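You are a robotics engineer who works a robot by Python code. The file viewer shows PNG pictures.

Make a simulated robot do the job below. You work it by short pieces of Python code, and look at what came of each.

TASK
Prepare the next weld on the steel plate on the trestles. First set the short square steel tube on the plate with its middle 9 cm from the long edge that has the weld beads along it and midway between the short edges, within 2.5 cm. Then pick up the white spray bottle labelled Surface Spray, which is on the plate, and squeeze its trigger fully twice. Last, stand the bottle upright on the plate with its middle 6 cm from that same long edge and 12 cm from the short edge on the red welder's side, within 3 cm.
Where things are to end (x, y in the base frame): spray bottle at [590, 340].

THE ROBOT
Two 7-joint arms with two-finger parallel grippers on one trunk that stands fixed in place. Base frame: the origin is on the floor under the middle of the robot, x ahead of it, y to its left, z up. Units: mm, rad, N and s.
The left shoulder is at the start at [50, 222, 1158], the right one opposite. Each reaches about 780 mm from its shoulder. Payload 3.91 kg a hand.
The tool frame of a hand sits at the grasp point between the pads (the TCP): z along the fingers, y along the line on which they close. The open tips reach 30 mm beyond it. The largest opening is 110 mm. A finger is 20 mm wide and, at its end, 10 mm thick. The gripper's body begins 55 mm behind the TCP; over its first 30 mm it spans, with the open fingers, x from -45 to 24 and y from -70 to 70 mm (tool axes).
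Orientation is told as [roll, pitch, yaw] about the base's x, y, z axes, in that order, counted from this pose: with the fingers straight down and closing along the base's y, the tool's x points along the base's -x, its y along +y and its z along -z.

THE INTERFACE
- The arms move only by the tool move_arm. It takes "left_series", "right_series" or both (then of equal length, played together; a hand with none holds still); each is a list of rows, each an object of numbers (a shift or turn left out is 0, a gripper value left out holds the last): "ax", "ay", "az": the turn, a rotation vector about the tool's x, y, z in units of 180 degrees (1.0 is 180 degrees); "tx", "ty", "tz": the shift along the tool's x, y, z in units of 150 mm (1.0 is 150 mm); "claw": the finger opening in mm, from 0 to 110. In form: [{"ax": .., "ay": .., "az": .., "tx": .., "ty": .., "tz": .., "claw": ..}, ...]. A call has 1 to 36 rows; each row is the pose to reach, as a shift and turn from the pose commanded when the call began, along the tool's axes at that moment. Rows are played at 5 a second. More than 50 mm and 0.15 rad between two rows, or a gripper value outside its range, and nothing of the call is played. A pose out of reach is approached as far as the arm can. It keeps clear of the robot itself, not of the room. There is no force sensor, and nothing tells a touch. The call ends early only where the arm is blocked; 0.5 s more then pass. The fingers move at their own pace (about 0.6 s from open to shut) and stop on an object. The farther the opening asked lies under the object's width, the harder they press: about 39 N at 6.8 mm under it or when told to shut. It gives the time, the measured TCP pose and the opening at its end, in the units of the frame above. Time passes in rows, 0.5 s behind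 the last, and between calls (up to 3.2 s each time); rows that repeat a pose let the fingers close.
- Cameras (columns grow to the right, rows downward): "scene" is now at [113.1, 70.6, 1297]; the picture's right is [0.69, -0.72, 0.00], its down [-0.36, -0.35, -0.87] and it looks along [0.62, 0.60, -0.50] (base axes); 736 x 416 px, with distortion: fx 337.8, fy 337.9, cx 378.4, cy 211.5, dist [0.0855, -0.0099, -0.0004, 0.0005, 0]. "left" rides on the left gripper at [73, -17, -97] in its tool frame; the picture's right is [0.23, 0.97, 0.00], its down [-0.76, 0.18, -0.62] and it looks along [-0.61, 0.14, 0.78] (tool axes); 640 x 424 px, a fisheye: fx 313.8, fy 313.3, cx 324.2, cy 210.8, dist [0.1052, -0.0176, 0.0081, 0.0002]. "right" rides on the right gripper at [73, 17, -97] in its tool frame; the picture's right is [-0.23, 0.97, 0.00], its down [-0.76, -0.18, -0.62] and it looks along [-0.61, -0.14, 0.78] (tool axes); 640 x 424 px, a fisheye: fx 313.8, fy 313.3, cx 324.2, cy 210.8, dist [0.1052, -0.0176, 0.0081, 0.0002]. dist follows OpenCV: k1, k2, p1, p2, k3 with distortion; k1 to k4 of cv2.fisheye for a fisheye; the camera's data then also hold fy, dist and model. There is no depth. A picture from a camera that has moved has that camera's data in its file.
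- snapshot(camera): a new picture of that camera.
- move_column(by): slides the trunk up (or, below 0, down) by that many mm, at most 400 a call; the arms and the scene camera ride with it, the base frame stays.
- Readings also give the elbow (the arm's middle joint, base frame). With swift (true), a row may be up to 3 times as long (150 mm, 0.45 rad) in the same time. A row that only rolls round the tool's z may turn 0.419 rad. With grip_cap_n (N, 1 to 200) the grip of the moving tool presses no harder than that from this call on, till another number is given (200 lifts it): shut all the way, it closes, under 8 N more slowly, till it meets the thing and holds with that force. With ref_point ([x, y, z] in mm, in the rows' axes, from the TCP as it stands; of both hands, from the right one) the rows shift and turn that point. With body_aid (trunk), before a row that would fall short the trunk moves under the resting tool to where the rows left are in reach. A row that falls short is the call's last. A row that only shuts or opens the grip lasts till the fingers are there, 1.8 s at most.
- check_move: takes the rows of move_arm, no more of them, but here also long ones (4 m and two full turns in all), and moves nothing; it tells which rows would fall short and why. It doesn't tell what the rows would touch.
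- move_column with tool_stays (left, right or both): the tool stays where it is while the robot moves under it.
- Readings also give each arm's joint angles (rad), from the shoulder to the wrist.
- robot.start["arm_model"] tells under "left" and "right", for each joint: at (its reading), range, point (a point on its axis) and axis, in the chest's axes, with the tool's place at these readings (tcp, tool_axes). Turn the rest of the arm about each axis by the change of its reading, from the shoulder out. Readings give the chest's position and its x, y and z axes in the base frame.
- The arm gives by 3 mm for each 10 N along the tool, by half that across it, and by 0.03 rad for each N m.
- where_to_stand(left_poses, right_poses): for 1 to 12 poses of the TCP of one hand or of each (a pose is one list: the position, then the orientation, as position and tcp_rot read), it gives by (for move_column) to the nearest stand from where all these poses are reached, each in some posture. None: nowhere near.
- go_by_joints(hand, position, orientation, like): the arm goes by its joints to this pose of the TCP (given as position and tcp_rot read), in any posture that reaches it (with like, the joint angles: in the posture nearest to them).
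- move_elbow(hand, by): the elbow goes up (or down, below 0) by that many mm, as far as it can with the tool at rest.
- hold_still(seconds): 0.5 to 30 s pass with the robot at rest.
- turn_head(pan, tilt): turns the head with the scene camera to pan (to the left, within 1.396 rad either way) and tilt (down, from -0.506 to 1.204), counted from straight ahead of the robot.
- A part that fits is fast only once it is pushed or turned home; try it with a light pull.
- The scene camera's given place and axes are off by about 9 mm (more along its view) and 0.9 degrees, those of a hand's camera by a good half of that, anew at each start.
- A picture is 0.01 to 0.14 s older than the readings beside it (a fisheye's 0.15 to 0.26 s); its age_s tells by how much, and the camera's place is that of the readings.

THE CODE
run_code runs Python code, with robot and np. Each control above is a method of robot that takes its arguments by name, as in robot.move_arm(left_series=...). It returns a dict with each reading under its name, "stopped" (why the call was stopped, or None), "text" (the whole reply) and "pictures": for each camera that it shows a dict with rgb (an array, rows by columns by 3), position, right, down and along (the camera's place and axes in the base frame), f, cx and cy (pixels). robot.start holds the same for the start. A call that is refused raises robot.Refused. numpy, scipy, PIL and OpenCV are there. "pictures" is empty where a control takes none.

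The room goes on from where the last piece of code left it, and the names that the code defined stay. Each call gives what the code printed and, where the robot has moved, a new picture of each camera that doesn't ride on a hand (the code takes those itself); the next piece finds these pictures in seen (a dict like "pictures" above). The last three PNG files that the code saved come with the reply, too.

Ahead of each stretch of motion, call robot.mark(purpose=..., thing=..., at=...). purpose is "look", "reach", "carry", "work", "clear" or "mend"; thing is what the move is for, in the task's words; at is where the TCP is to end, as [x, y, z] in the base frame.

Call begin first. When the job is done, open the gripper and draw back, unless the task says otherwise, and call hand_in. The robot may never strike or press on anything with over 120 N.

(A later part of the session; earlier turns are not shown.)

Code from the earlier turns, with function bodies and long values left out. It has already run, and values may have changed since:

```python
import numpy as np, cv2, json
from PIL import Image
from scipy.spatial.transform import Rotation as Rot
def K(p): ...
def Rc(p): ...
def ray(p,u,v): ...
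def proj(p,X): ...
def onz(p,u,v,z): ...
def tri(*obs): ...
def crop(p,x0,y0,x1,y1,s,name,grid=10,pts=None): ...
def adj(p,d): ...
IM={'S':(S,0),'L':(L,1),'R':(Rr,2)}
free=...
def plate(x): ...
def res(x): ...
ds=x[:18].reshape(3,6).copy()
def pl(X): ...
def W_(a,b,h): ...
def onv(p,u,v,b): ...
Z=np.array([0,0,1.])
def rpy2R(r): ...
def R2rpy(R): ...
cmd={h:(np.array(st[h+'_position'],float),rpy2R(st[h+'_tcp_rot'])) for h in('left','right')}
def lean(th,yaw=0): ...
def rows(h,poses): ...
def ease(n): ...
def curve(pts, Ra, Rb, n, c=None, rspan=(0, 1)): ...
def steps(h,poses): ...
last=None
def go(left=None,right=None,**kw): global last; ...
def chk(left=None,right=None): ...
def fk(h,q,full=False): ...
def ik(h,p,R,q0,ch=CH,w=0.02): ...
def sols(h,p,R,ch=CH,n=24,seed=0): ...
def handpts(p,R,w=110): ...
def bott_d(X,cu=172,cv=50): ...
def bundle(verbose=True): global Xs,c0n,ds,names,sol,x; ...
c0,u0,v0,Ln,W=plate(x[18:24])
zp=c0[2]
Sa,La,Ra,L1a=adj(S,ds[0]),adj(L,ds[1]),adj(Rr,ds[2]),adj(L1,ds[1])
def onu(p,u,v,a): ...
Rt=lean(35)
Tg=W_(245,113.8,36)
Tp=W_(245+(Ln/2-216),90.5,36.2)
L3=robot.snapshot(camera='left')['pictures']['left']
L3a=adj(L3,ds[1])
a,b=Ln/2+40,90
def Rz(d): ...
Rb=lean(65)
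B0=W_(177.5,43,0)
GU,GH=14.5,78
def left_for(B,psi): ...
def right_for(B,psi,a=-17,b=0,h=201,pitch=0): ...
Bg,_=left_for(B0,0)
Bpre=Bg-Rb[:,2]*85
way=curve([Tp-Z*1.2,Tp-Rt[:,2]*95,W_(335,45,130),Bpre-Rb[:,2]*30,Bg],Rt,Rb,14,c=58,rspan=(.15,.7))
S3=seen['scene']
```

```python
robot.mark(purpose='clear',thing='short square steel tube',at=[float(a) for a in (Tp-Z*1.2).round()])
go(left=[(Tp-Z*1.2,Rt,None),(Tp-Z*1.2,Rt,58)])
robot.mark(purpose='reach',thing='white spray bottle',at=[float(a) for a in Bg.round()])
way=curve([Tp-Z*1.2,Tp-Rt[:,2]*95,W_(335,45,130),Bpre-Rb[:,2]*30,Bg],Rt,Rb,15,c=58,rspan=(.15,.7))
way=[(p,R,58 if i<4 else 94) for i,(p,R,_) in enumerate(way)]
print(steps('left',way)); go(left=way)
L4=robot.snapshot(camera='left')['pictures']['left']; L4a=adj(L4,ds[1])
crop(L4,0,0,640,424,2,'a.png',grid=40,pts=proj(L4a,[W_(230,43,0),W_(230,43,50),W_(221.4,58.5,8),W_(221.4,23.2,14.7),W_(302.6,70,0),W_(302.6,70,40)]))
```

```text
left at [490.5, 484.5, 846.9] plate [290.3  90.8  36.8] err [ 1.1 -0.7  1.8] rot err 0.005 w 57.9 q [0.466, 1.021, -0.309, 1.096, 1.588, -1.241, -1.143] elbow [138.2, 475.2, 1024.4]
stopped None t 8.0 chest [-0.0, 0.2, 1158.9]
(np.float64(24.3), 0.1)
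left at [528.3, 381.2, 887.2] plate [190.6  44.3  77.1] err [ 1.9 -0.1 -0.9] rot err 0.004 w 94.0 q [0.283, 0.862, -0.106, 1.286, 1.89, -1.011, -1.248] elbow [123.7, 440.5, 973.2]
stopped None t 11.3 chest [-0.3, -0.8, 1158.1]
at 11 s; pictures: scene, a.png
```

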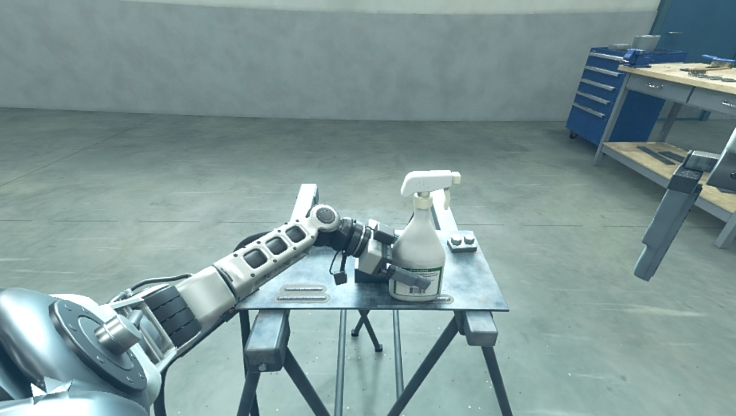

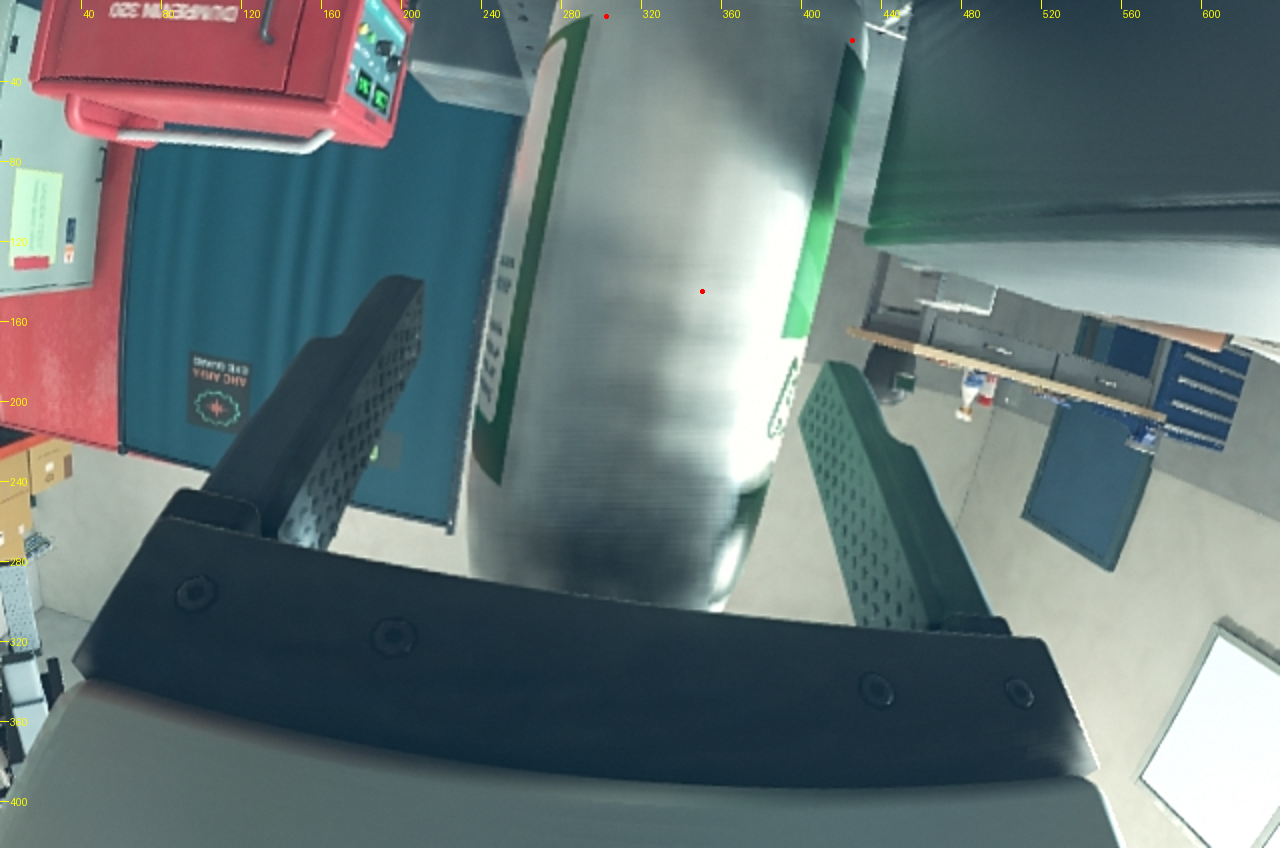

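```python
pT=np.array(last['left_position']); RT=rpy2R(last['left_tcp_rot'])
print('tips',proj(L4a,[pT+RT@np.array(t,float) for t in[(10,-47,30),(-10,-47,30),(10,47,30),(-10,47,30)]]).round(1))
crop(L4,170,110,450,260,5,'a.png',pts=proj(L4a,[pT+RT@np.array(t,float) for t in[(10,-47,30),(-10,-47,30),(10,47,30),(-10,47,30)]]))
for uv in [(245,145),(239,185),(235.5,220)]: print('near sil',pl(onu(L4a,*uv,182)),pl(onu(L4a,*uv,195)))
for uv in [(410,135),(402,172),(392,210)]: print('far sil',pl(onu(L4a,*uv,195)),pl(onu(L4a,*uv,205)))
qR=np.array(last['right_joint angles'])
for B,psi,pit in [((500,270),30,0),((510,270),20,0),((510,270),20,10),((500,250),35,10),((480,290),30,10),((520,280),10,10),((510,280),0,0)]:
    B=np.array([*B,zp+60]); pL,RL=left_for(B,psi); pR,RR=right_for(B,psi,h=208,pitch=pit)
    ql,e=ik('left',pL,RL,np.array(last['left_joint angles']))
    q=qR.copy()
    for p,R,_ in curve([cmd['right'][0],pR-RR[:,2]*170,pR-RR[:,2]*90],cmd['right'][1],RR,12)+[(pR,RR,None)]: q,e2=ik('right',p,R,q)
    print(B,psi,pit,'L',ql.round(2),round(e,3),'R',q.round(2),round(e2,3))
```

```text
tips [[222.8 132.4]
 [220.6 169.8]
 [419.  173. ]
 [403.8 204.8]]
near sil [182.    9.9  58.3] [195.   11.7  57.5]
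near sil [182.   10.2  75. ] [195.   12.   72.5]
near sil [182.   11.   90.1] [195.   12.7  86.1]
far sil [195.   71.5  40.8] [205.   67.7  41.7]
far sil [195.   71.9  55.4] [205.   68.1  55. ]
far sil [195.   71.8  70.9] [205.   68.   69.2]
[500.         270.         870.13725685] 30 0 L [-0.02  0.73 -0.04  2.15  0.58 -0.83  0.22] 0.001 R [ 1.41 -0.09 -1.62  1.09 -2.58 -0.16 -2.26] 0.0
[510.         270.         870.13725685] 20 0 L [ 0.03  0.79 -0.03  2.04  0.94 -0.77 -0.09] 0.0 R [ 1.24 -0.1  -1.37  1.17 -2.83  0.11 -2.28] 0.0
[510.         270.         870.13725685] 20 10 L [ 0.03  0.79 -0.03  2.04  0.94 -0.77 -0.09] 0.0 R [ 1.5  -0.09 -1.64  1.18 -2.6   0.16 -2.13] 0.0
[500.         250.         870.13725685] 35 10 L [ 0.01  0.46 -0.02  2.2   0.38 -1.01  0.16] 0.003 R [ 1.76 -0.12 -2.07  1.09 -2.22 -0.36 -2.15] 0.001
[480.         290.         870.13725685] 30 10 L [-0.13  0.68  0.11  2.19  0.68 -0.85  0.09] 0.0 R [ 1.65 -0.16 -1.85  1.12 -2.19 -0.08 -2.34] 0.0
[520.         280.         870.13725685] 10 10 L [ 0.11  0.83 -0.03  1.87  1.33 -0.8  -0.48] 0.0 R [ 1.38 -0.15 -1.48  1.18 -2.82  0.41 -2.08] 0.0
[510.         280.         870.13725685] 0 0 L [ 0.15  0.95 -0.11  1.78  1.68 -0.82 -0.77] 0.0 R [ 1.99 -0.4  -2.19  1.26 -2.86  0.72 -0.92] 3.925
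at 11 s; pictures: a.png
```

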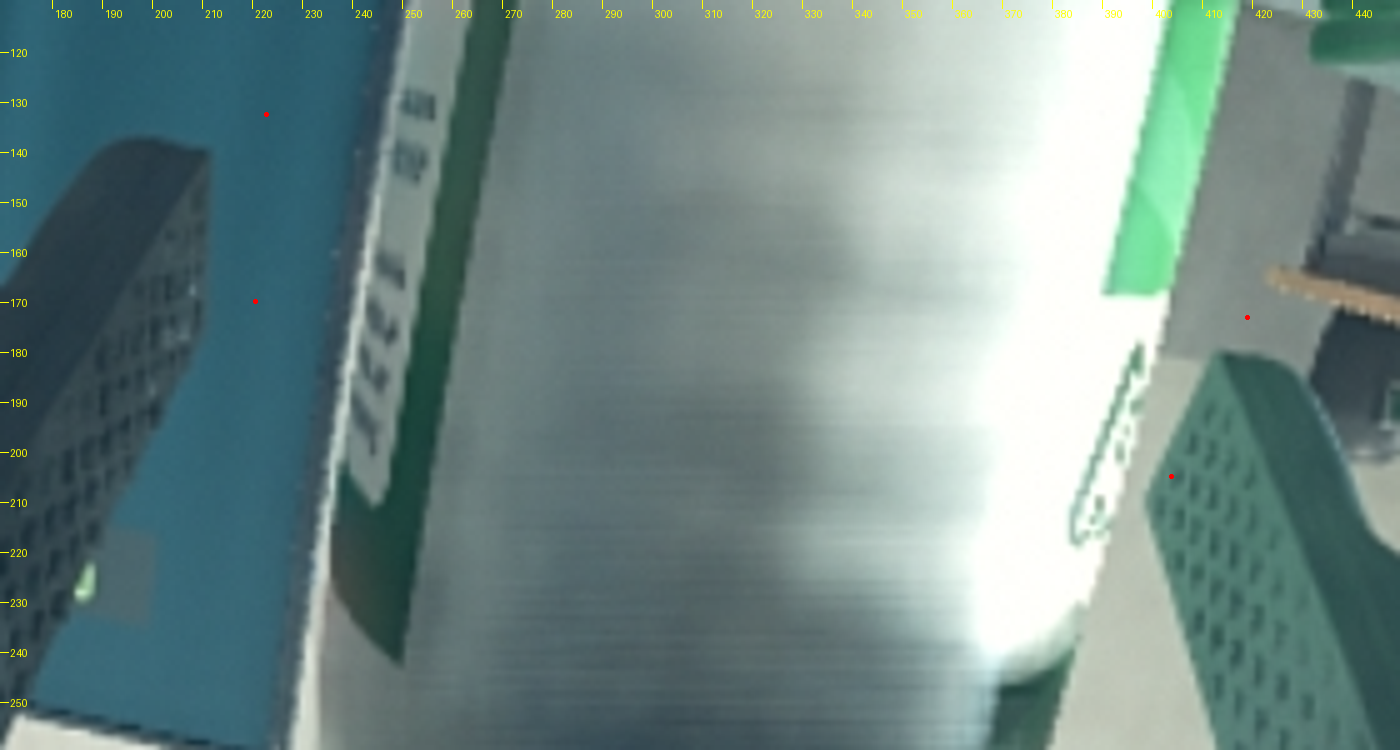

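```python
go(left=[(Bg,Rb,0)])
Bs=np.array([495,290,zp+60]); PSI=35
pL,RL=left_for(Bs,PSI); pR,RR=right_for(Bs,PSI,a=-16,h=208)
pRpre=pR-RR[:,2]*85
n=20
wl=curve([Bg,Bg+Z*70,pL+np.array([10,25,5]),pL],Rb,RL,n-3,rspan=(.2,1)); wl+= [wl[-1]]*3
wr=curve([cmd['right'][0],np.array([440,40,1140]),pRpre-RR[:,2]*70,pRpre],cmd['right'][1],RR,n,c=88)
print(steps('left',wl),steps('right',wr))
ext_r=[(pR-RR[:,2]*40,RR,None),(pR,RR,None),(pR-RR[:,1]*10,RR,None),(pR+RR[:,1]*15,RR,None),(pR+Z*10,RR,None)]
chk(left=wl+[wl[-1]]*5,right=wr+ext_r)
for p,R,_ in wl[:9]:
    H=handpts(p,R,62); print(pl(p),'cam',pl(H[-8:].mean(0)),'cam vmax',max(pl(h)[1] for h in H[-8:]),'low',(H[:,2].min()-zp).round())
```

```text
left at [528.1, 381.4, 887.2] plate [190.9  44.3  77.1] err [ 1.7  0.1 -0.9] rot err 0.0042 w 56.0 q [0.281, 0.862, -0.106, 1.288, 1.89, -1.011, -1.246] elbow [122.0, 447.4, 971.5]
stopped None t 12.4 chest [-0.4, -0.8, 1158.1]
(np.float64(12.5), 0.07) (np.float64(20.7), 0.156)
every row is in reach
[192.   43.   79.8] cam [326.1  26.   50.2] cam vmax 45.0 low 22.0
[191.9  42.8  84.8] cam [326.   25.8  55.2] cam vmax 44.8 low 27.0
[191.7  41.9  92.5] cam [325.8  24.9  62.9] cam vmax 43.9 low 35.0
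[191.1  39.7 101.7] cam [325.1  22.7  72.1] cam vmax 41.7 low 44.0
[189.9  35.6 111.4] cam [324.   18.6  81.8] cam vmax 37.6 low 53.0
[188.1  29.2 120.5] cam [320.9   4.4  90.9] cam vmax 25.0 low 63.0
[185.6  20.7 128.2] cam [316.5 -12.8  98.6] cam vmax 9.5 low 70.0
[182.5  10.3 134. ] cam [310.8 -32.2 104.4] cam vmax -8.1 low 76.0
[179.1  -1.1 137.8] cam [304.1 -52.5 108.2] cam vmax -26.8 low 80.0
at 12 s; pictures: scene
```

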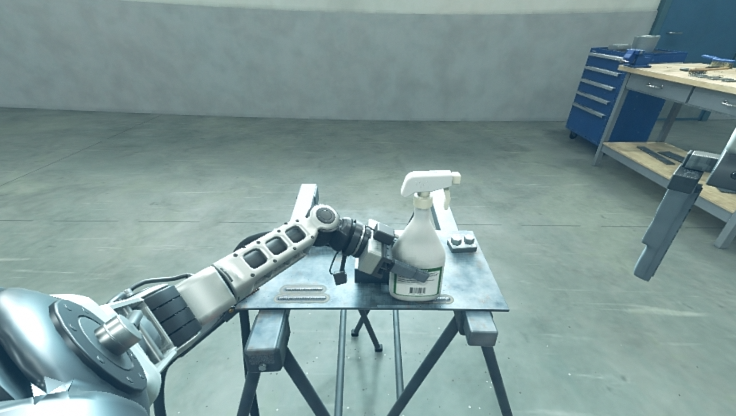

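```python
L5=robot.snapshot(camera='left')['pictures']['left']
n=23
wl=curve([Bg,Bg+Z*70,pL+np.array([10,25,5]),pL],Rb,RL,n-6,rspan=(.2,1)); wl+= [wl[-1]]*6
wr=curve([cmd['right'][0],np.array([440,40,1140]),pRpre-RR[:,2]*70,pRpre],cmd['right'][1],RR,n,c=88)
print(steps('left',wl),steps('right',wr))
robot.mark(purpose='carry',thing='white spray bottle',at=[float(a) for a in pL.round()])
go(left=wl,right=wr)
L6=robot.snapshot(camera='left')['pictures']['left']
R1=robot.snapshot(camera='right')['pictures']['right']; R1a=adj(R1,ds[2])
Image.fromarray(np.hstack([L5['rgb'],L6['rgb']])).save('b.png')
ub,vb=Rz(PSI)@u0,Rz(PSI)@v0
def Bp(a,b,h): return Bs+a*ub+b*vb+h*Z
crop(R1,0,0,640,424,2,'a.png',grid=40,pts=proj(R1a,[Bp(16.5,0,206),Bp(-16.5,0,206),Bp(0,-16.5,206),Bp(-42,0,198),Bp(-48,0,215),Bp(35,-11,226)]))
```

```text
(np.float64(12.5), 0.07) (np.float64(18.0), 0.136)
left at [480.6, 292.3, 947.0] plate [161.7 -52.4 136.9] err [-0.1 -0.2 -1.1] rot err 0.0048 w 56.0 q [-0.065, 0.803, -0.04, 2.176, 0.482, -0.813, 0.393] elbow [58.4, 437.3, 947.3]
right at [498.5, 203.6, 1078.4] plate [  86.4 -102.6  268.3] err [2.3 0.1 0.3] rot err 0.0091 w 87.9 q [1.552, 0.122, -1.808, 1.339, -2.21, -0.3, -2.482] elbow [349.5, -238.9, 1144.9]
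stopped None t 18.0 chest [0.2, -0.5, 1157.6]
at 18 s; pictures: scene, b.png, a.png
```

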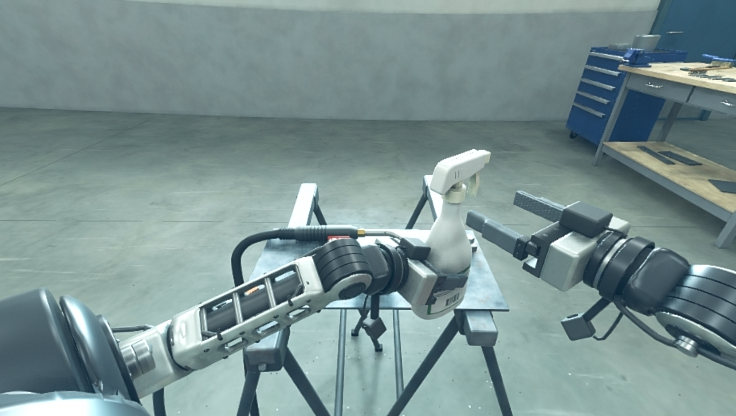

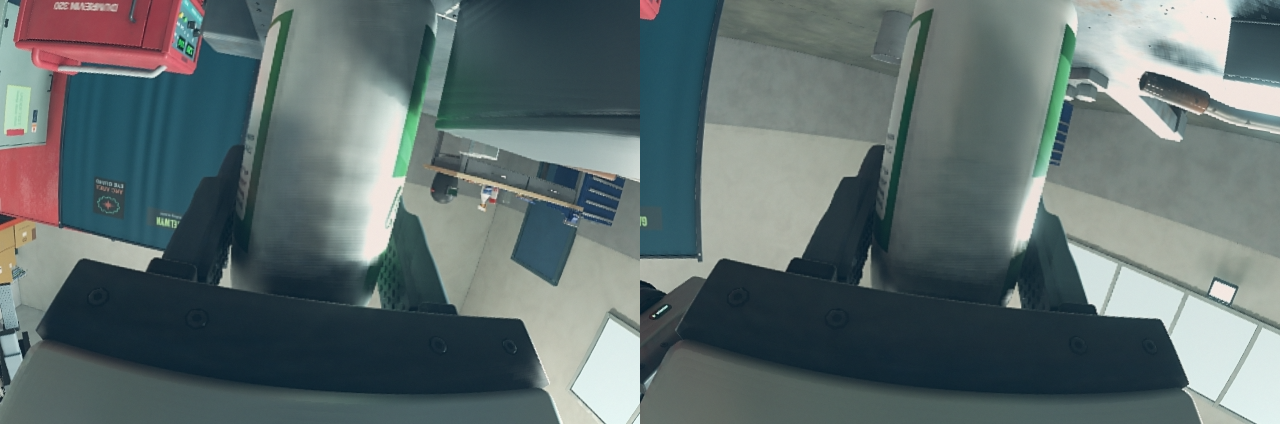

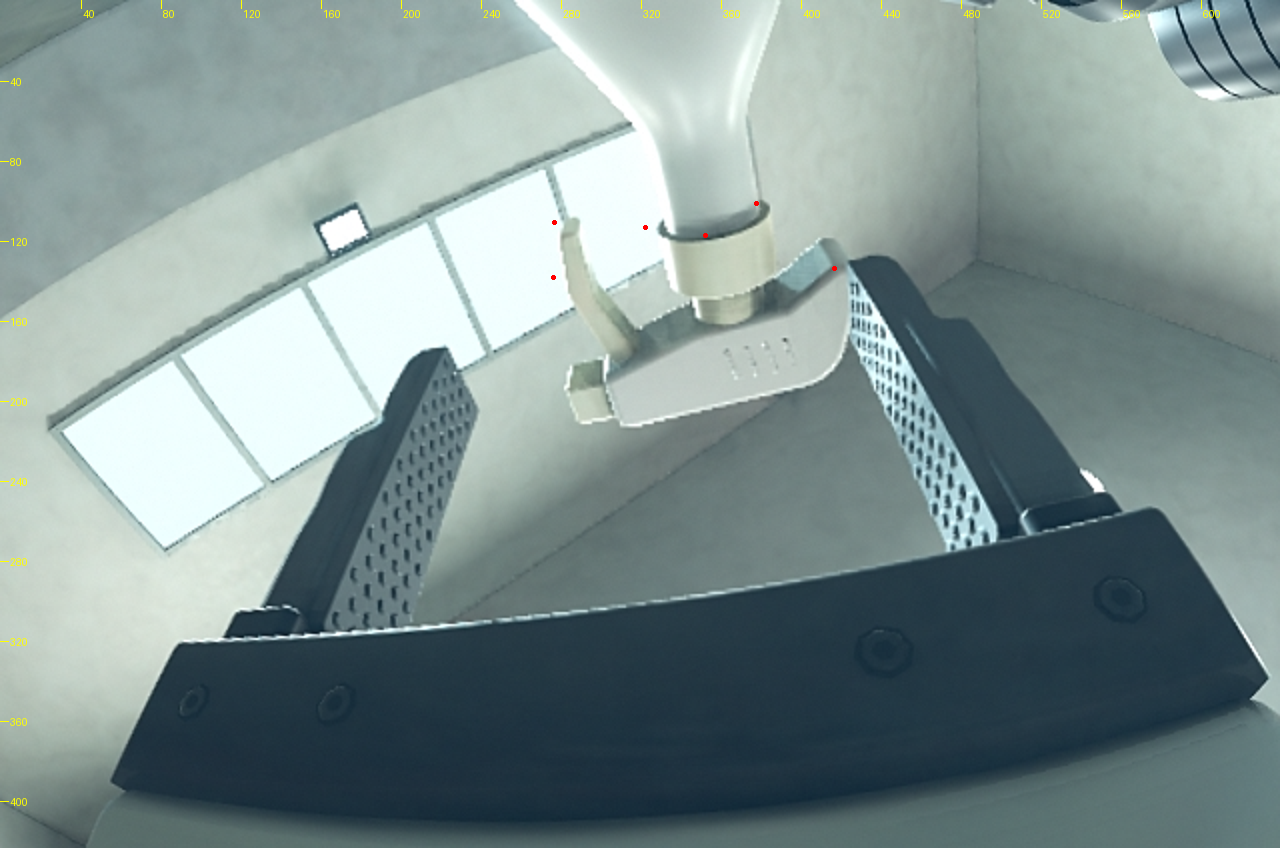

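```python
S4=seen['scene']
pRm=np.array(last['right_position']); RRm=rpy2R(last['right_tcp_rot'])
tips=lambda p,R,w:[p+R@np.array(t,float) for t in[(10,-w/2,30),(-10,-w/2,30),(10,w/2,30),(-10,w/2,30)]]
crop(R1,200,80,460,230,5,'a.png',pts=proj(R1,tips(pRm,RRm,88)))
print(proj(R1,tips(pRm,RRm,88)).round(1),proj(R1a,tips(pRm,RRm,88)).round(1))
S4a=adj(S4,ds[0])
crop(S4,415,140,565,260,8,'b.png',pts=proj(S4a,tips(pRm,RRm,88)+[Bp(-42,0,198),Bp(16.5,0,206),Bp(39,0,229),Bp(-59.5,0,256.6)]))
```

```text
[[226.  167.8]
 [241.3 200.3]
 [412.1 129. ]
 [415.1 167. ]] [[220.7 164.1]
 [237.1 198.2]
 [415.6 122.7]
 [418.8 163. ]]
at 18 s; pictures: a.png, b.png
```

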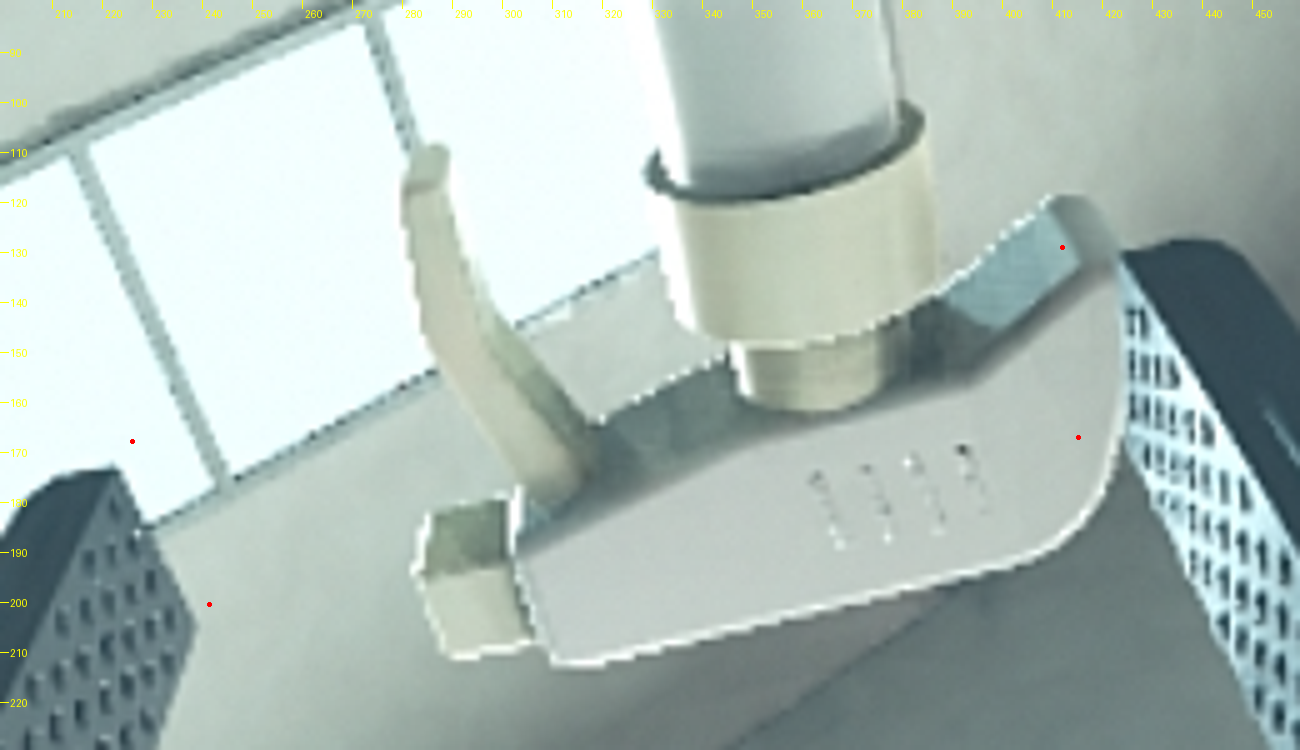

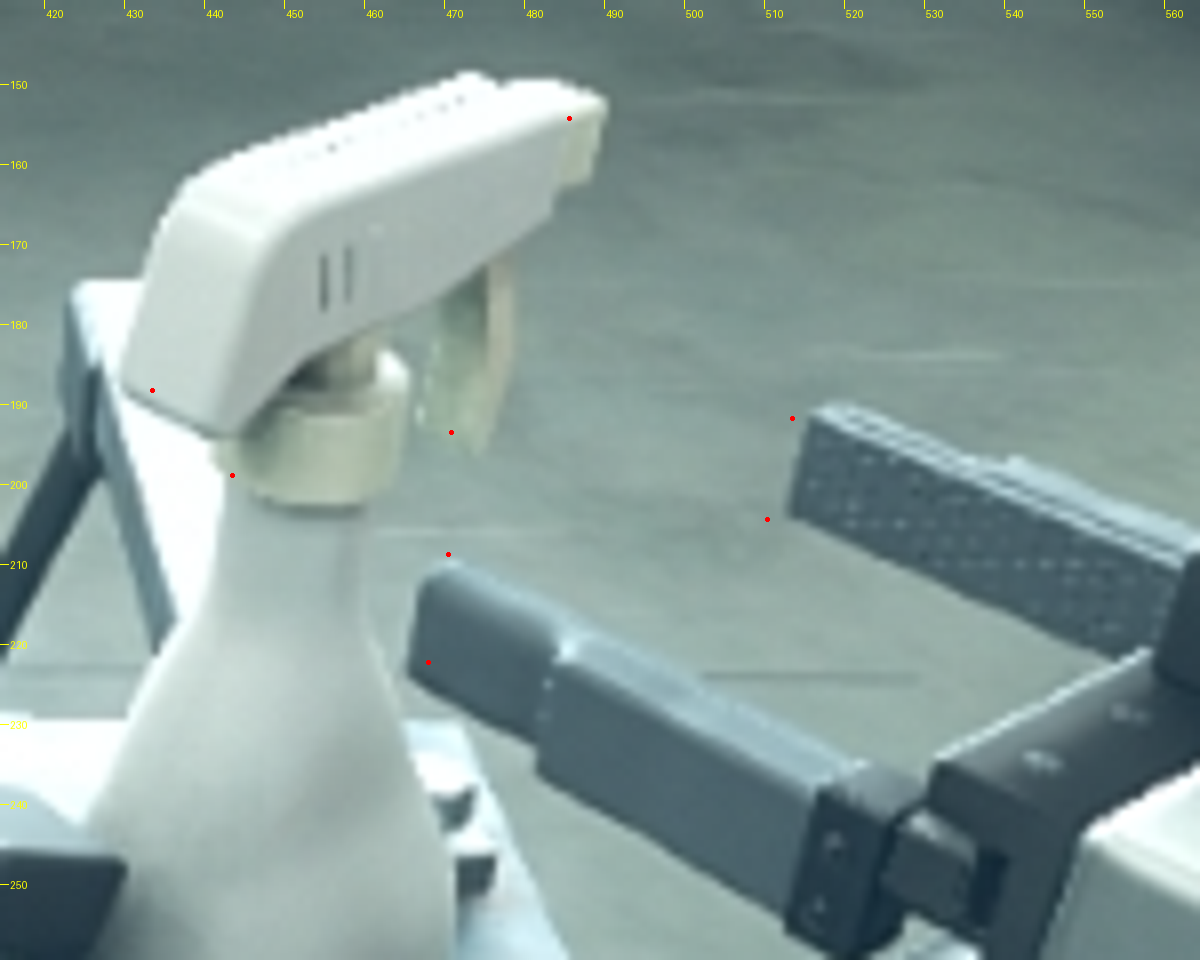

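```python
IM['R1']=(R1,2); IM['S4']=(S4,0)
free['nozb']=(0,{'R1':(284,194),'S4':(488.3,162)})
free['headft']=(0,{'R1':(302.5,190.5),'S4':(483.5,166.3)})
free['trigtip']=(0,{'R1':(284,117),'S4':(474,196.2)})
free['headbk']=(0,{'R1':(418.5,132),'S4':(443,194.3)})
free['slot']=(0,{'R1':(394.5,176),'S4':(455,174.7)})
tp=tips(pRm,RRm,89)
known=[('R1',X,uv,2.) for X,uv in zip(tp,[(222.5,173),(238.5,205),(422.5,130),(424,168)])]+[('S4',tp[0],(513,204),1.5),('S4',tp[1],(515.5,191),1.5)]
res0=res
def res(x):
    ds=x[:18].reshape(3,6); r=list(res0(x))
    for k,X,uv,s in known: r+=list((proj(adj(IM[k][0],ds[IM[k][1]]),X)[0]-uv)/s)
    return np.array(r)
bundle()
def inR(X,p=None,R=None):
    p=pRm if p is None else p; R=RRm if R is None else R
    return (R.T@(np.array(X)-p)).round(1)
def inB(X): X=np.array(X)-Bs; return np.array([X@ub,X@vb,X[2]]).round(1)
for n in ['nozb','headft','trigtip','headbk','slot']: print(n,'tool',inR(Xs[n]),'bottle',inB(Xs[n]))
R1a=adj(R1,ds[2])
def onb(p,u,v,b):
    o,d=ray(p,u,v); return o+d*(b-(o-Bs)@vb)/(d@vb)
for n,uv,b in [('collar front bot',(328.5,115),0),('collar back bot',(384,103),0),('collar back top',(387,135),0),('collar front top',(335,143),0),('neck back',(378,95),0),('neck front',(334,100),0),('trig tip front',(280,116),-4),('trig',(281.5,132),-5),('trig',(285,148),-5),('trig',(294,164),-5),('trig top',(304,177),-5),('trig tip rear',(289,115),-4),('head bk low',(416,133),-11),('head under',(394,156),-11)]:
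    print(n,inB(onb(R1a,*uv,b)))
print('tcp',inB(pRm))
```

```text
30.975105192070615 
 [[  0.115   3.074 -10.836  -0.002  -0.001  -0.022]
 [  0.583  -1.935  -1.713   0.001   0.012   0.001]
 [ -0.708  -2.172   7.589   0.     -0.005   0.003]] [631.067 215.468 808.485   2.359 525.843 278.407] [1.62 1.51 1.59 0.   3.27 1.9 ]
[ 0.   0.6 -1.4 -0.2 -0.1 -2.4  0.2 -0.6 -0.4  0.2  2.5  0.2 -0.2 -0.7  1.9  0.  -0.9  0.5  1.2  0.   0.3 -1.   0.6  0.5 -0.1 -0.6 -0.5 -0.9  0.3  0.9  0.  -0.2 -0.
  1.2 -0.   3.7 -0.  -1.1  0.4  0.9  0.6 -0.6  0.3  0.9  0.2 -0.1 -0.3 -0.1 -0.1 -0.1  0.   0.5  0.1  0.2  0.1  0.1 -0.9 -0.1 -0.4 -0.1 -0.   0.3  0.   0.1  0.   0.7
 -0.2  0.4 -0.2 -0.1 -0.   0.3 -0.3  0.5 -0.4 -0.1  0.2 -0.2 -0.4 -0.1 -0.2  0.1 -0.4 -0.1 -0.3  0.1 -0.5 -0.2 -0.4  0.2 -0.  -0.   0.   0.   1.2  0.7 -0.5  0.2 -0.5
  0.1  0.5 -0.2 -0.2 -0.   0.2 -0.1 -0.2 -0.  -0.3 -0.2  0.3 -0.6  0.3 -0.   0.1 -0.2  0.1  0.1 -0.1  0.3 -0.2 -0.1  0.1 -0.3  0.3  0.1 -0.2  0.4 -0.3  0.3 -0.2 -1.4
 -0.   0.6  0.8  1.4  1.1 -0.2  0.2 -0.4 -0.1 -0.4 -0.6  2.2 -0.3 -0.9  0.5  0.1  0.6  1.3  1.8 -1.2  0.8  1.6  0.1 -1.1  0.3 -0.1 -0.6 -0.5 -0.1  0.6 -0.8 -0.3 -0.3
 -0.1]
nozb tool [-39.4 -35.9  75.9] bottle [-54.1  -8.3 247.2]
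headft tool [-37.1 -22.4  72.5] bottle [-40.7 -11.9 245.1]
trigtip tool [ 11.1 -20.   76.6] bottle [-37.8  -7.8 196.9]
headbk tool [-13.1  52.5  73.3] bottle [ 34.5 -11.5 221.7]
slot tool [-38.7  35.5  71.7] bottle [ 17.2 -13.  247.1]
collar front bot [-14.1  -0.  204.8]
collar back bot [ 18.6  -0.  204.8]
collar back top [ 17.5   0.  225.3]
collar front top [-14.5   0.  223.5]
neck back [ 16.   -0.  199.3]
neck front [ -9.    0.  196.7]
trig tip front [-40.7  -4.  197.1]
trig [-42.7  -5.  206.4]
trig [-43.9  -5.  217. ]
trig [-41.9  -5.  229. ]
trig top [-38.5  -5.  239.7]
trig tip rear [-35.6  -4.  197.8]
head bk low [ 33.1 -11.  222.2]
head under [ 18.7 -11.  234.4]
tcp [-18.3 -84.5 208.3]
at 18 s; pictures: none, as the robot has not moved
```

```python
HT,BT=202.5,-13
pIn=Bp(-12,BT,HT)
robot.mark(purpose='reach',thing='trigger of the spray bottle',at=[float(a) for a in pIn.round()])
path=curve([cmd['right'][0],Bp(-12,-70,HT),Bp(-12,-50,HT),pIn],RR,RR,7,c=78)
print(steps('right',path)); go(right=path)
print('tcp in bottle frame',inB(last['right_position']))
def look(tag):
    R_=robot.snapshot(camera='right')['pictures']['right']; S_=robot.snapshot(camera='scene')['pictures']['scene']
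    crop(R_,190,90,470,320,4,f'{tag}r.png',grid=20); crop(S_,405,135,545,255,7,f'{tag}s.png')
    return R_,S_
R2,S5=look('a')
```

```text
(np.float64(17.0), 0.0)
right at [505.4, 276.6, 1074.2] plate [133.  -46.  264.1] err [0.8 1.5 1.6] rot err 0.0047 w 77.9 q [1.546, -0.15, -1.862, 1.012, -2.224, -0.361, -2.382] elbow [342.4, -157.5, 1145.8]
stopped None t 19.7 chest [0.1, -0.3, 1157.6]
tcp in bottle frame [-12.5 -11.4 204.1]
at 20 s; pictures: scene, ar.png, as.png
```

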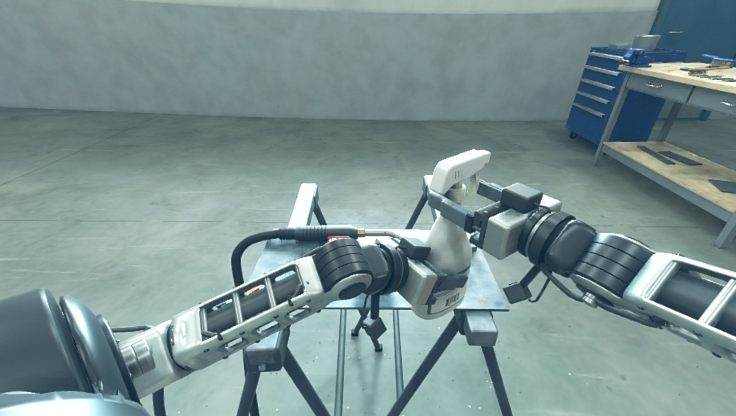

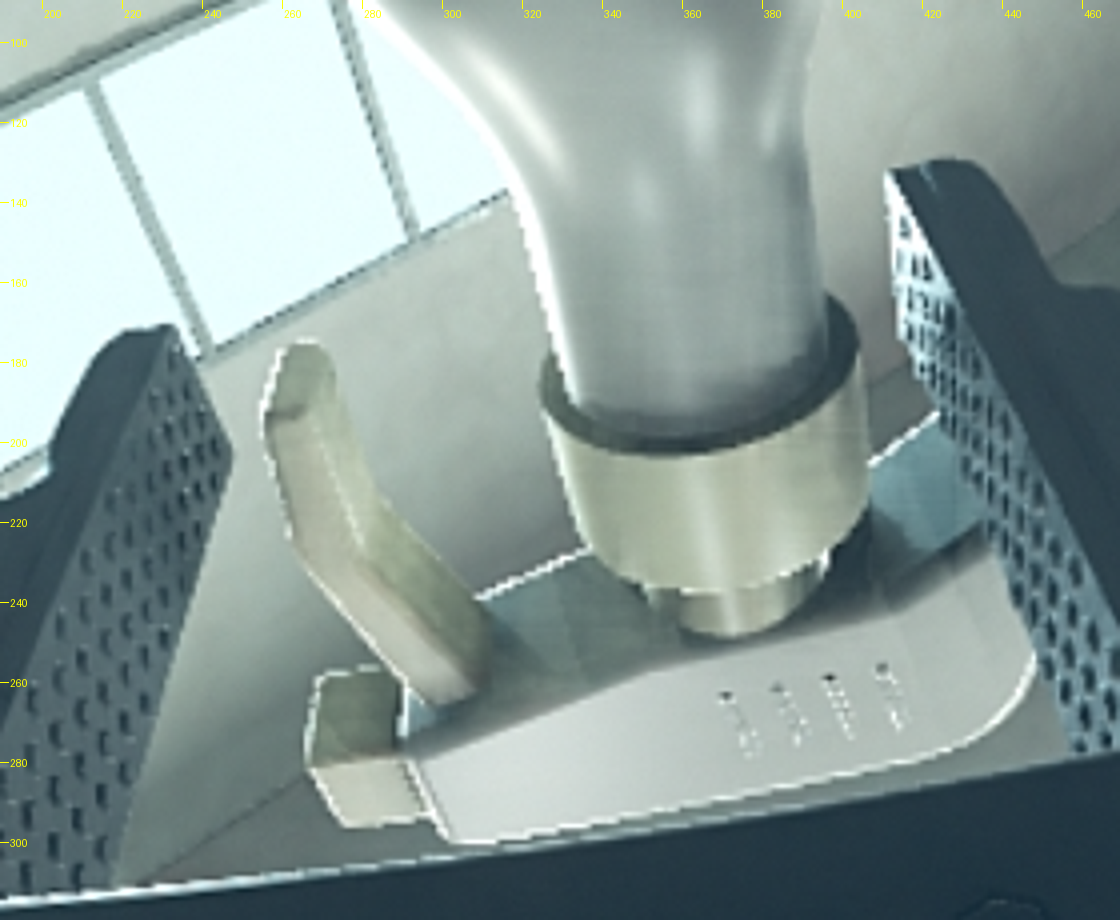

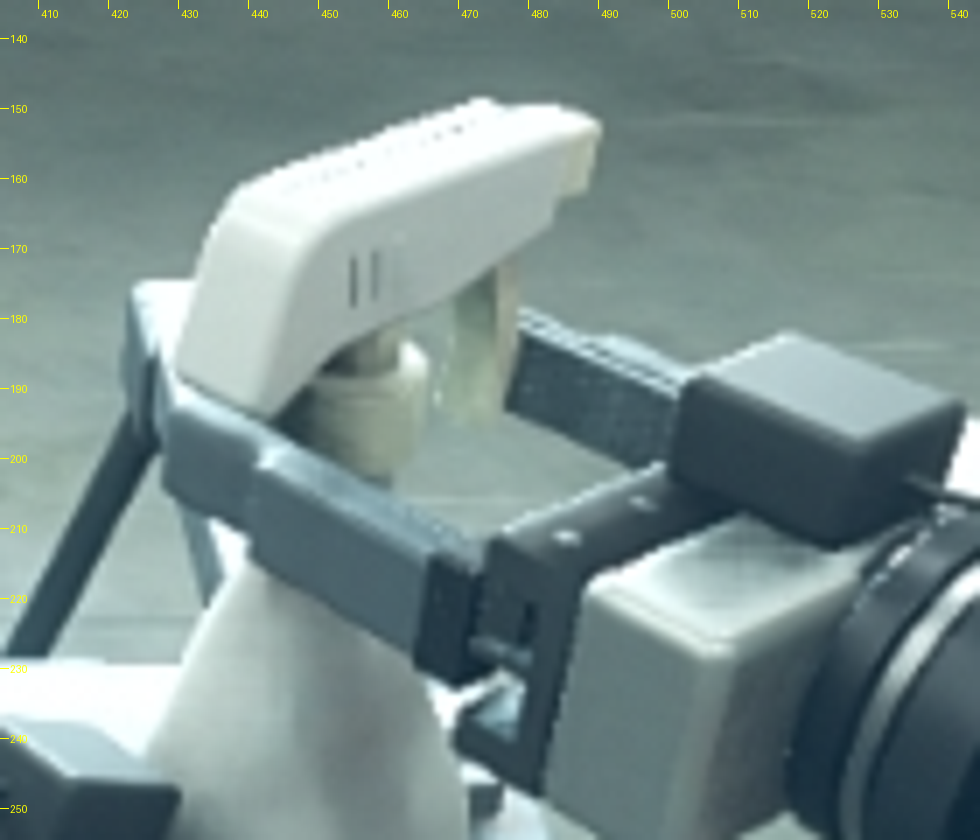

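```python
pRm2=np.array(last['right_position']); RRm2=rpy2R(last['right_tcp_rot'])
R2a=adj(R2,ds[2])
for n,o1,o2 in [('trig tip near',(284,117),(261,193)),('nozzle',(284,194),(267.5,281)),('head front',(302.5,190.5),(291,279)),('slot',(392,169.5),(410,256.3))]:
    X,e=tri((R1a,*o1),(R2a,*o2)); print(n,inR(X,pRm2,RRm2),inB(X),e)
for n,uv,b in [('collar front bot',(324.5,187),0),('collar back bot',(404,174),0),('trig tip front',(255.5,194),-7),('trig knee',(262,226),-7),('trig tip far',(262,175),5)]:
    X=onb(R2a,*uv,b); print(n,inR(X,pRm2,RRm2),inB(X))
print(proj(R2a,tips(pRm2,RRm2,78)).round(1))
```

```text
trig tip near [  4.4 -27.7  11.9] [-40.2   0.6 199.6] [0.6, 0.6]
nozzle [-47.8 -44.   10.5] [-56.7  -0.9 251.8] [0.4, 0.4]
head front [-47.1 -30.7   9. ] [-43.4  -2.5 251.1] [0.5, 0.5]
slot [-45.6  29.4  10.4] [ 16.7  -1.2 249.8] [0.7, 0.7]
collar front bot [ 2.  -2.2 11.4] [-14.7  -0.  202.1]
collar back bot [ 1.  29.4 11.5] [ 16.9  -0.  203.2]
trig tip front [  9.6 -27.3   4.3] [-39.8  -7.  194.4]
trig knee [ -6.2 -30.5   4.3] [-43.1  -7.  210.2]
trig tip far [ 10.4 -26.4  16.3] [-38.9   5.  193.6]
[[241.6 165.5]
 [256.9 199.9]
 [415.3 129.2]
 [418.4 168.8]]
at 20 s; pictures: none, as the robot has not moved
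```

```python
BT=-10.5; AB=18.3
def sq(wact,wcmd): return (Bp(AB-wact/2,BT,HT),RR,wcmd)
robot.mark(purpose='work',thing='trigger of the spray bottle',at=[float(a) for a in sq(46,0)[0].round()])
go(right=[(Bp(-12.3,-11.5,HT),RR,68),sq(61.5,61),sq(56,55),sq(51,49),sq(46,43)])
print('left',last['left_position'],last['left_tcp_rot'],last['left_gripper_width'],'tcp',inB(last['right_position']))
R3,S6=look('a')
```

```text
right at [498.9, 278.5, 1073.0] plate [139.  -49.3 262.9] err [ 1.1 -0.3  0.4] rot err 0.0078 w 52.1 q [1.538, -0.145, -1.843, 1.042, -2.218, -0.328, -2.409] elbow [341.1, -158.5, 1140.2]
stopped None t 21.1 chest [0.2, -0.4, 1157.6]
left [480.3, 292.7, 946.6] [-0.019, -1.139, -0.16] 56.0 tcp [ -5.8 -10.7 202.9]
at 21 s; pictures: scene, ar.png, as.png
```

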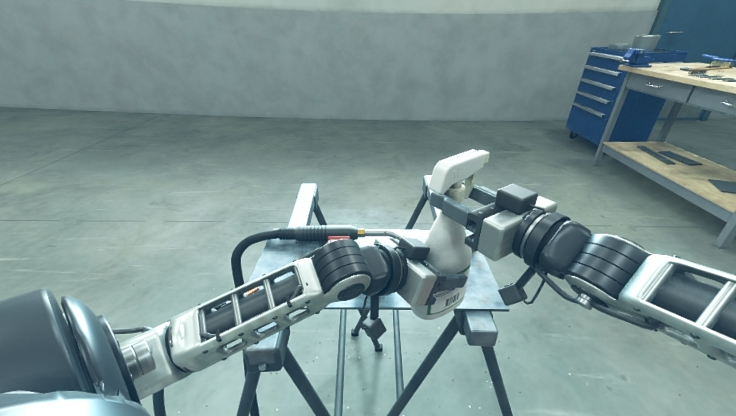

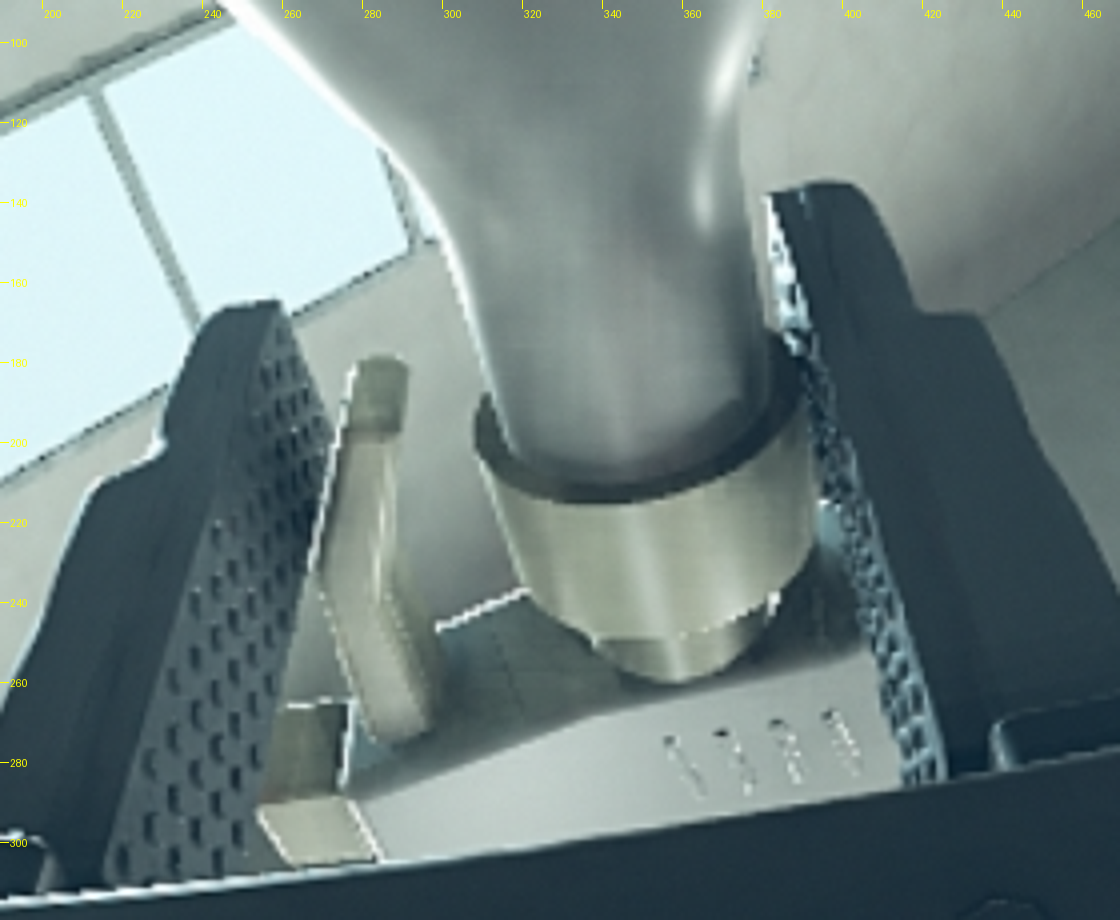

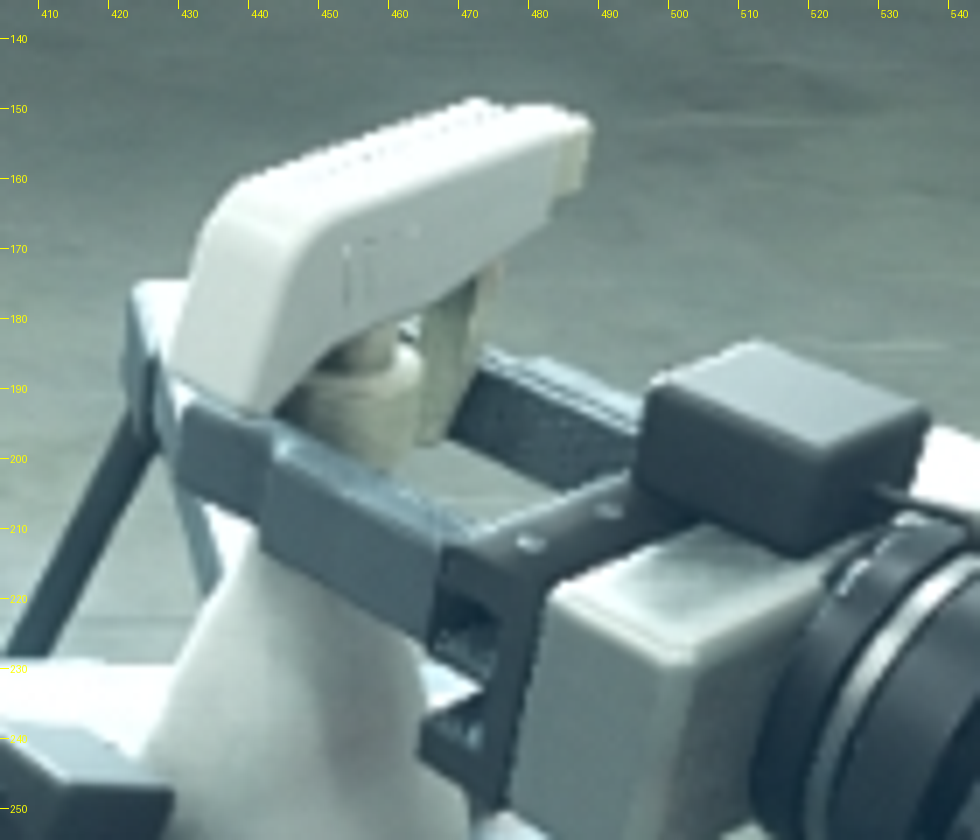

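```python
r=robot.snapshot(camera='right'); R3b=r['pictures']['right']; print('now',r.get('right_gripper_width'),r.get('time_s'))
go(right=[sq(50.5,0),sq(50.5,0)],grip_cap_n=28)
print('left',last['left_position'],last['left_tcp_rot'],last['left_gripper_width'],'tcp',inB(last['right_position']))
R4=robot.snapshot(camera='right')['pictures']['right']
crop(R3b,240,160,410,320,6,'a.png',grid=10); crop(R4,240,160,410,320,6,'b.png',grid=10)
```

```text
now None None
right at [500.2, 278.6, 1072.1] plate [138.1 -48.3 262. ] err [ 0.2  0.1 -0.5] rot err 0.0127 w 52.1 q [1.536, -0.147, -1.845, 1.033, -2.218, -0.34, -2.402] elbow [344.4, -161.4, 1141.4]
stopped None t 21.6 chest [0.2, -0.4, 1157.6]
left [481.1, 294.0, 946.5] [-0.016, -1.136, -0.157] 56.0 tcp [ -7.1 -10.3 202. ]
at 22 s; pictures: scene, a.png, b.png
```

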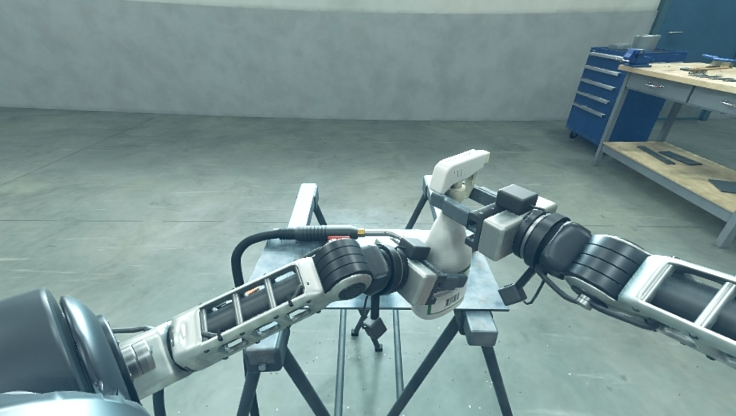

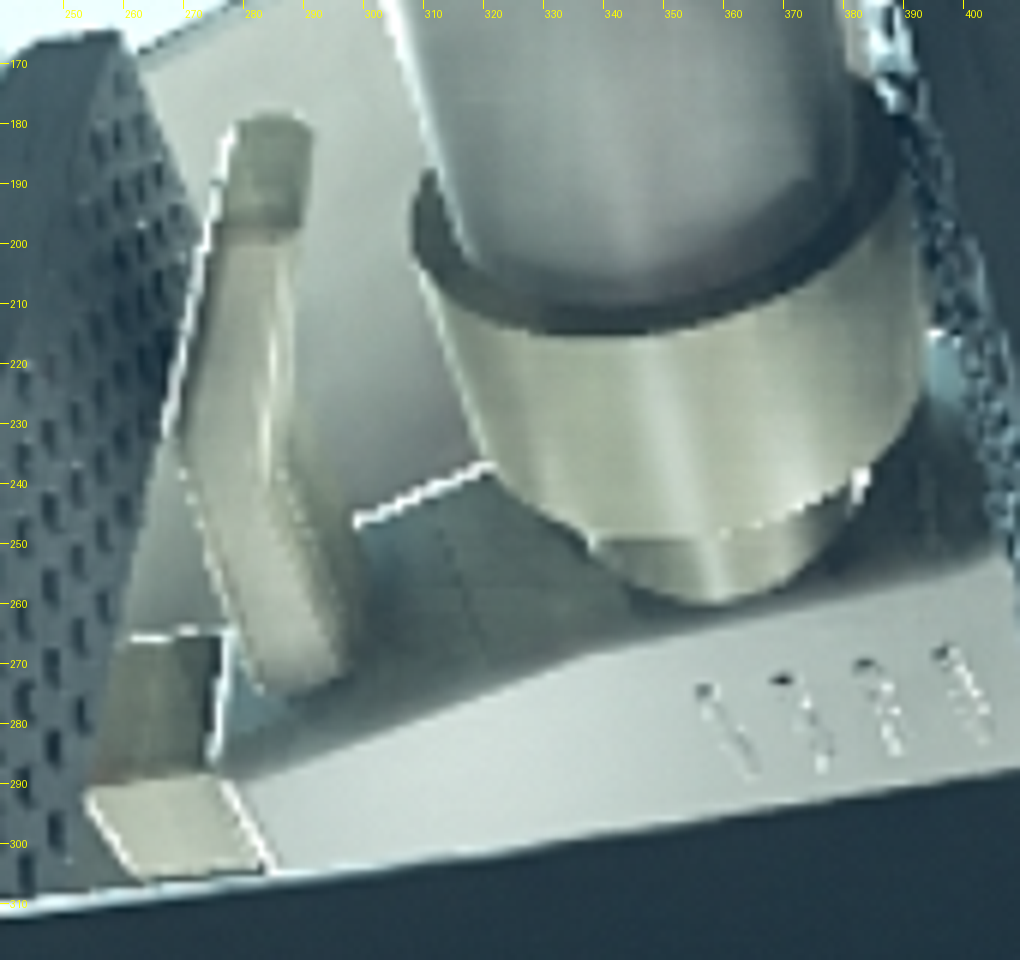

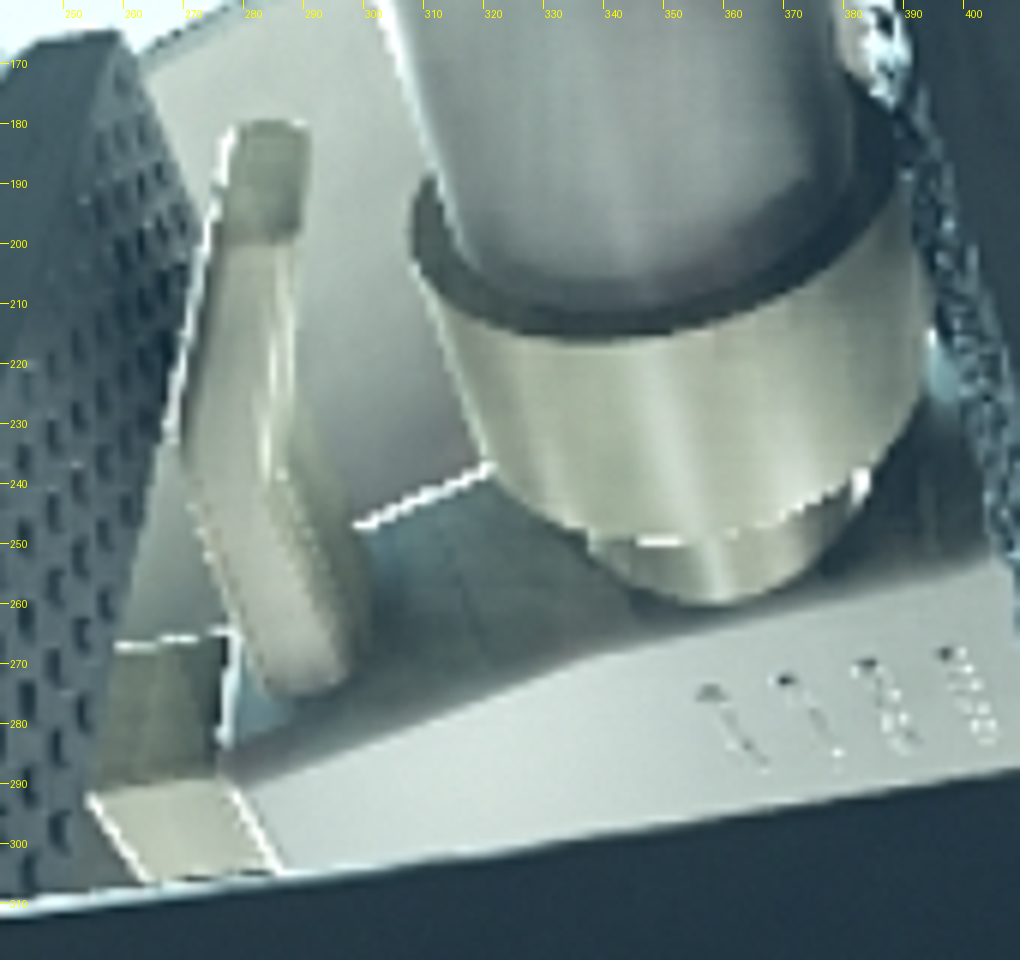

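```python
go(right=[sq(55,56),sq(60,62),(Bp(-12.8,BT,HT),RR,72)])
print('left',last['left_position'],last['left_tcp_rot'],last['left_gripper_width'],'tcp',inB(last['right_position']))
R5,S7=look('a')
```

```text
right at [507.0, 277.1, 1073.2] plate [132.3 -44.5 263.1] err [ 1.2 -0.4  0.6] rot err 0.0051 w 71.8 q [1.548, -0.159, -1.869, 1.0, -2.225, -0.365, -2.374] elbow [341.5, -154.7, 1144.9]
stopped None t 22.5 chest [0.2, -0.4, 1157.6]
left [479.2, 292.6, 946.1] [-0.005, -1.132, -0.172] 56.0 tcp [-14.  -10.6 203.1]
at 23 s; pictures: scene, ar.png, as.png
```

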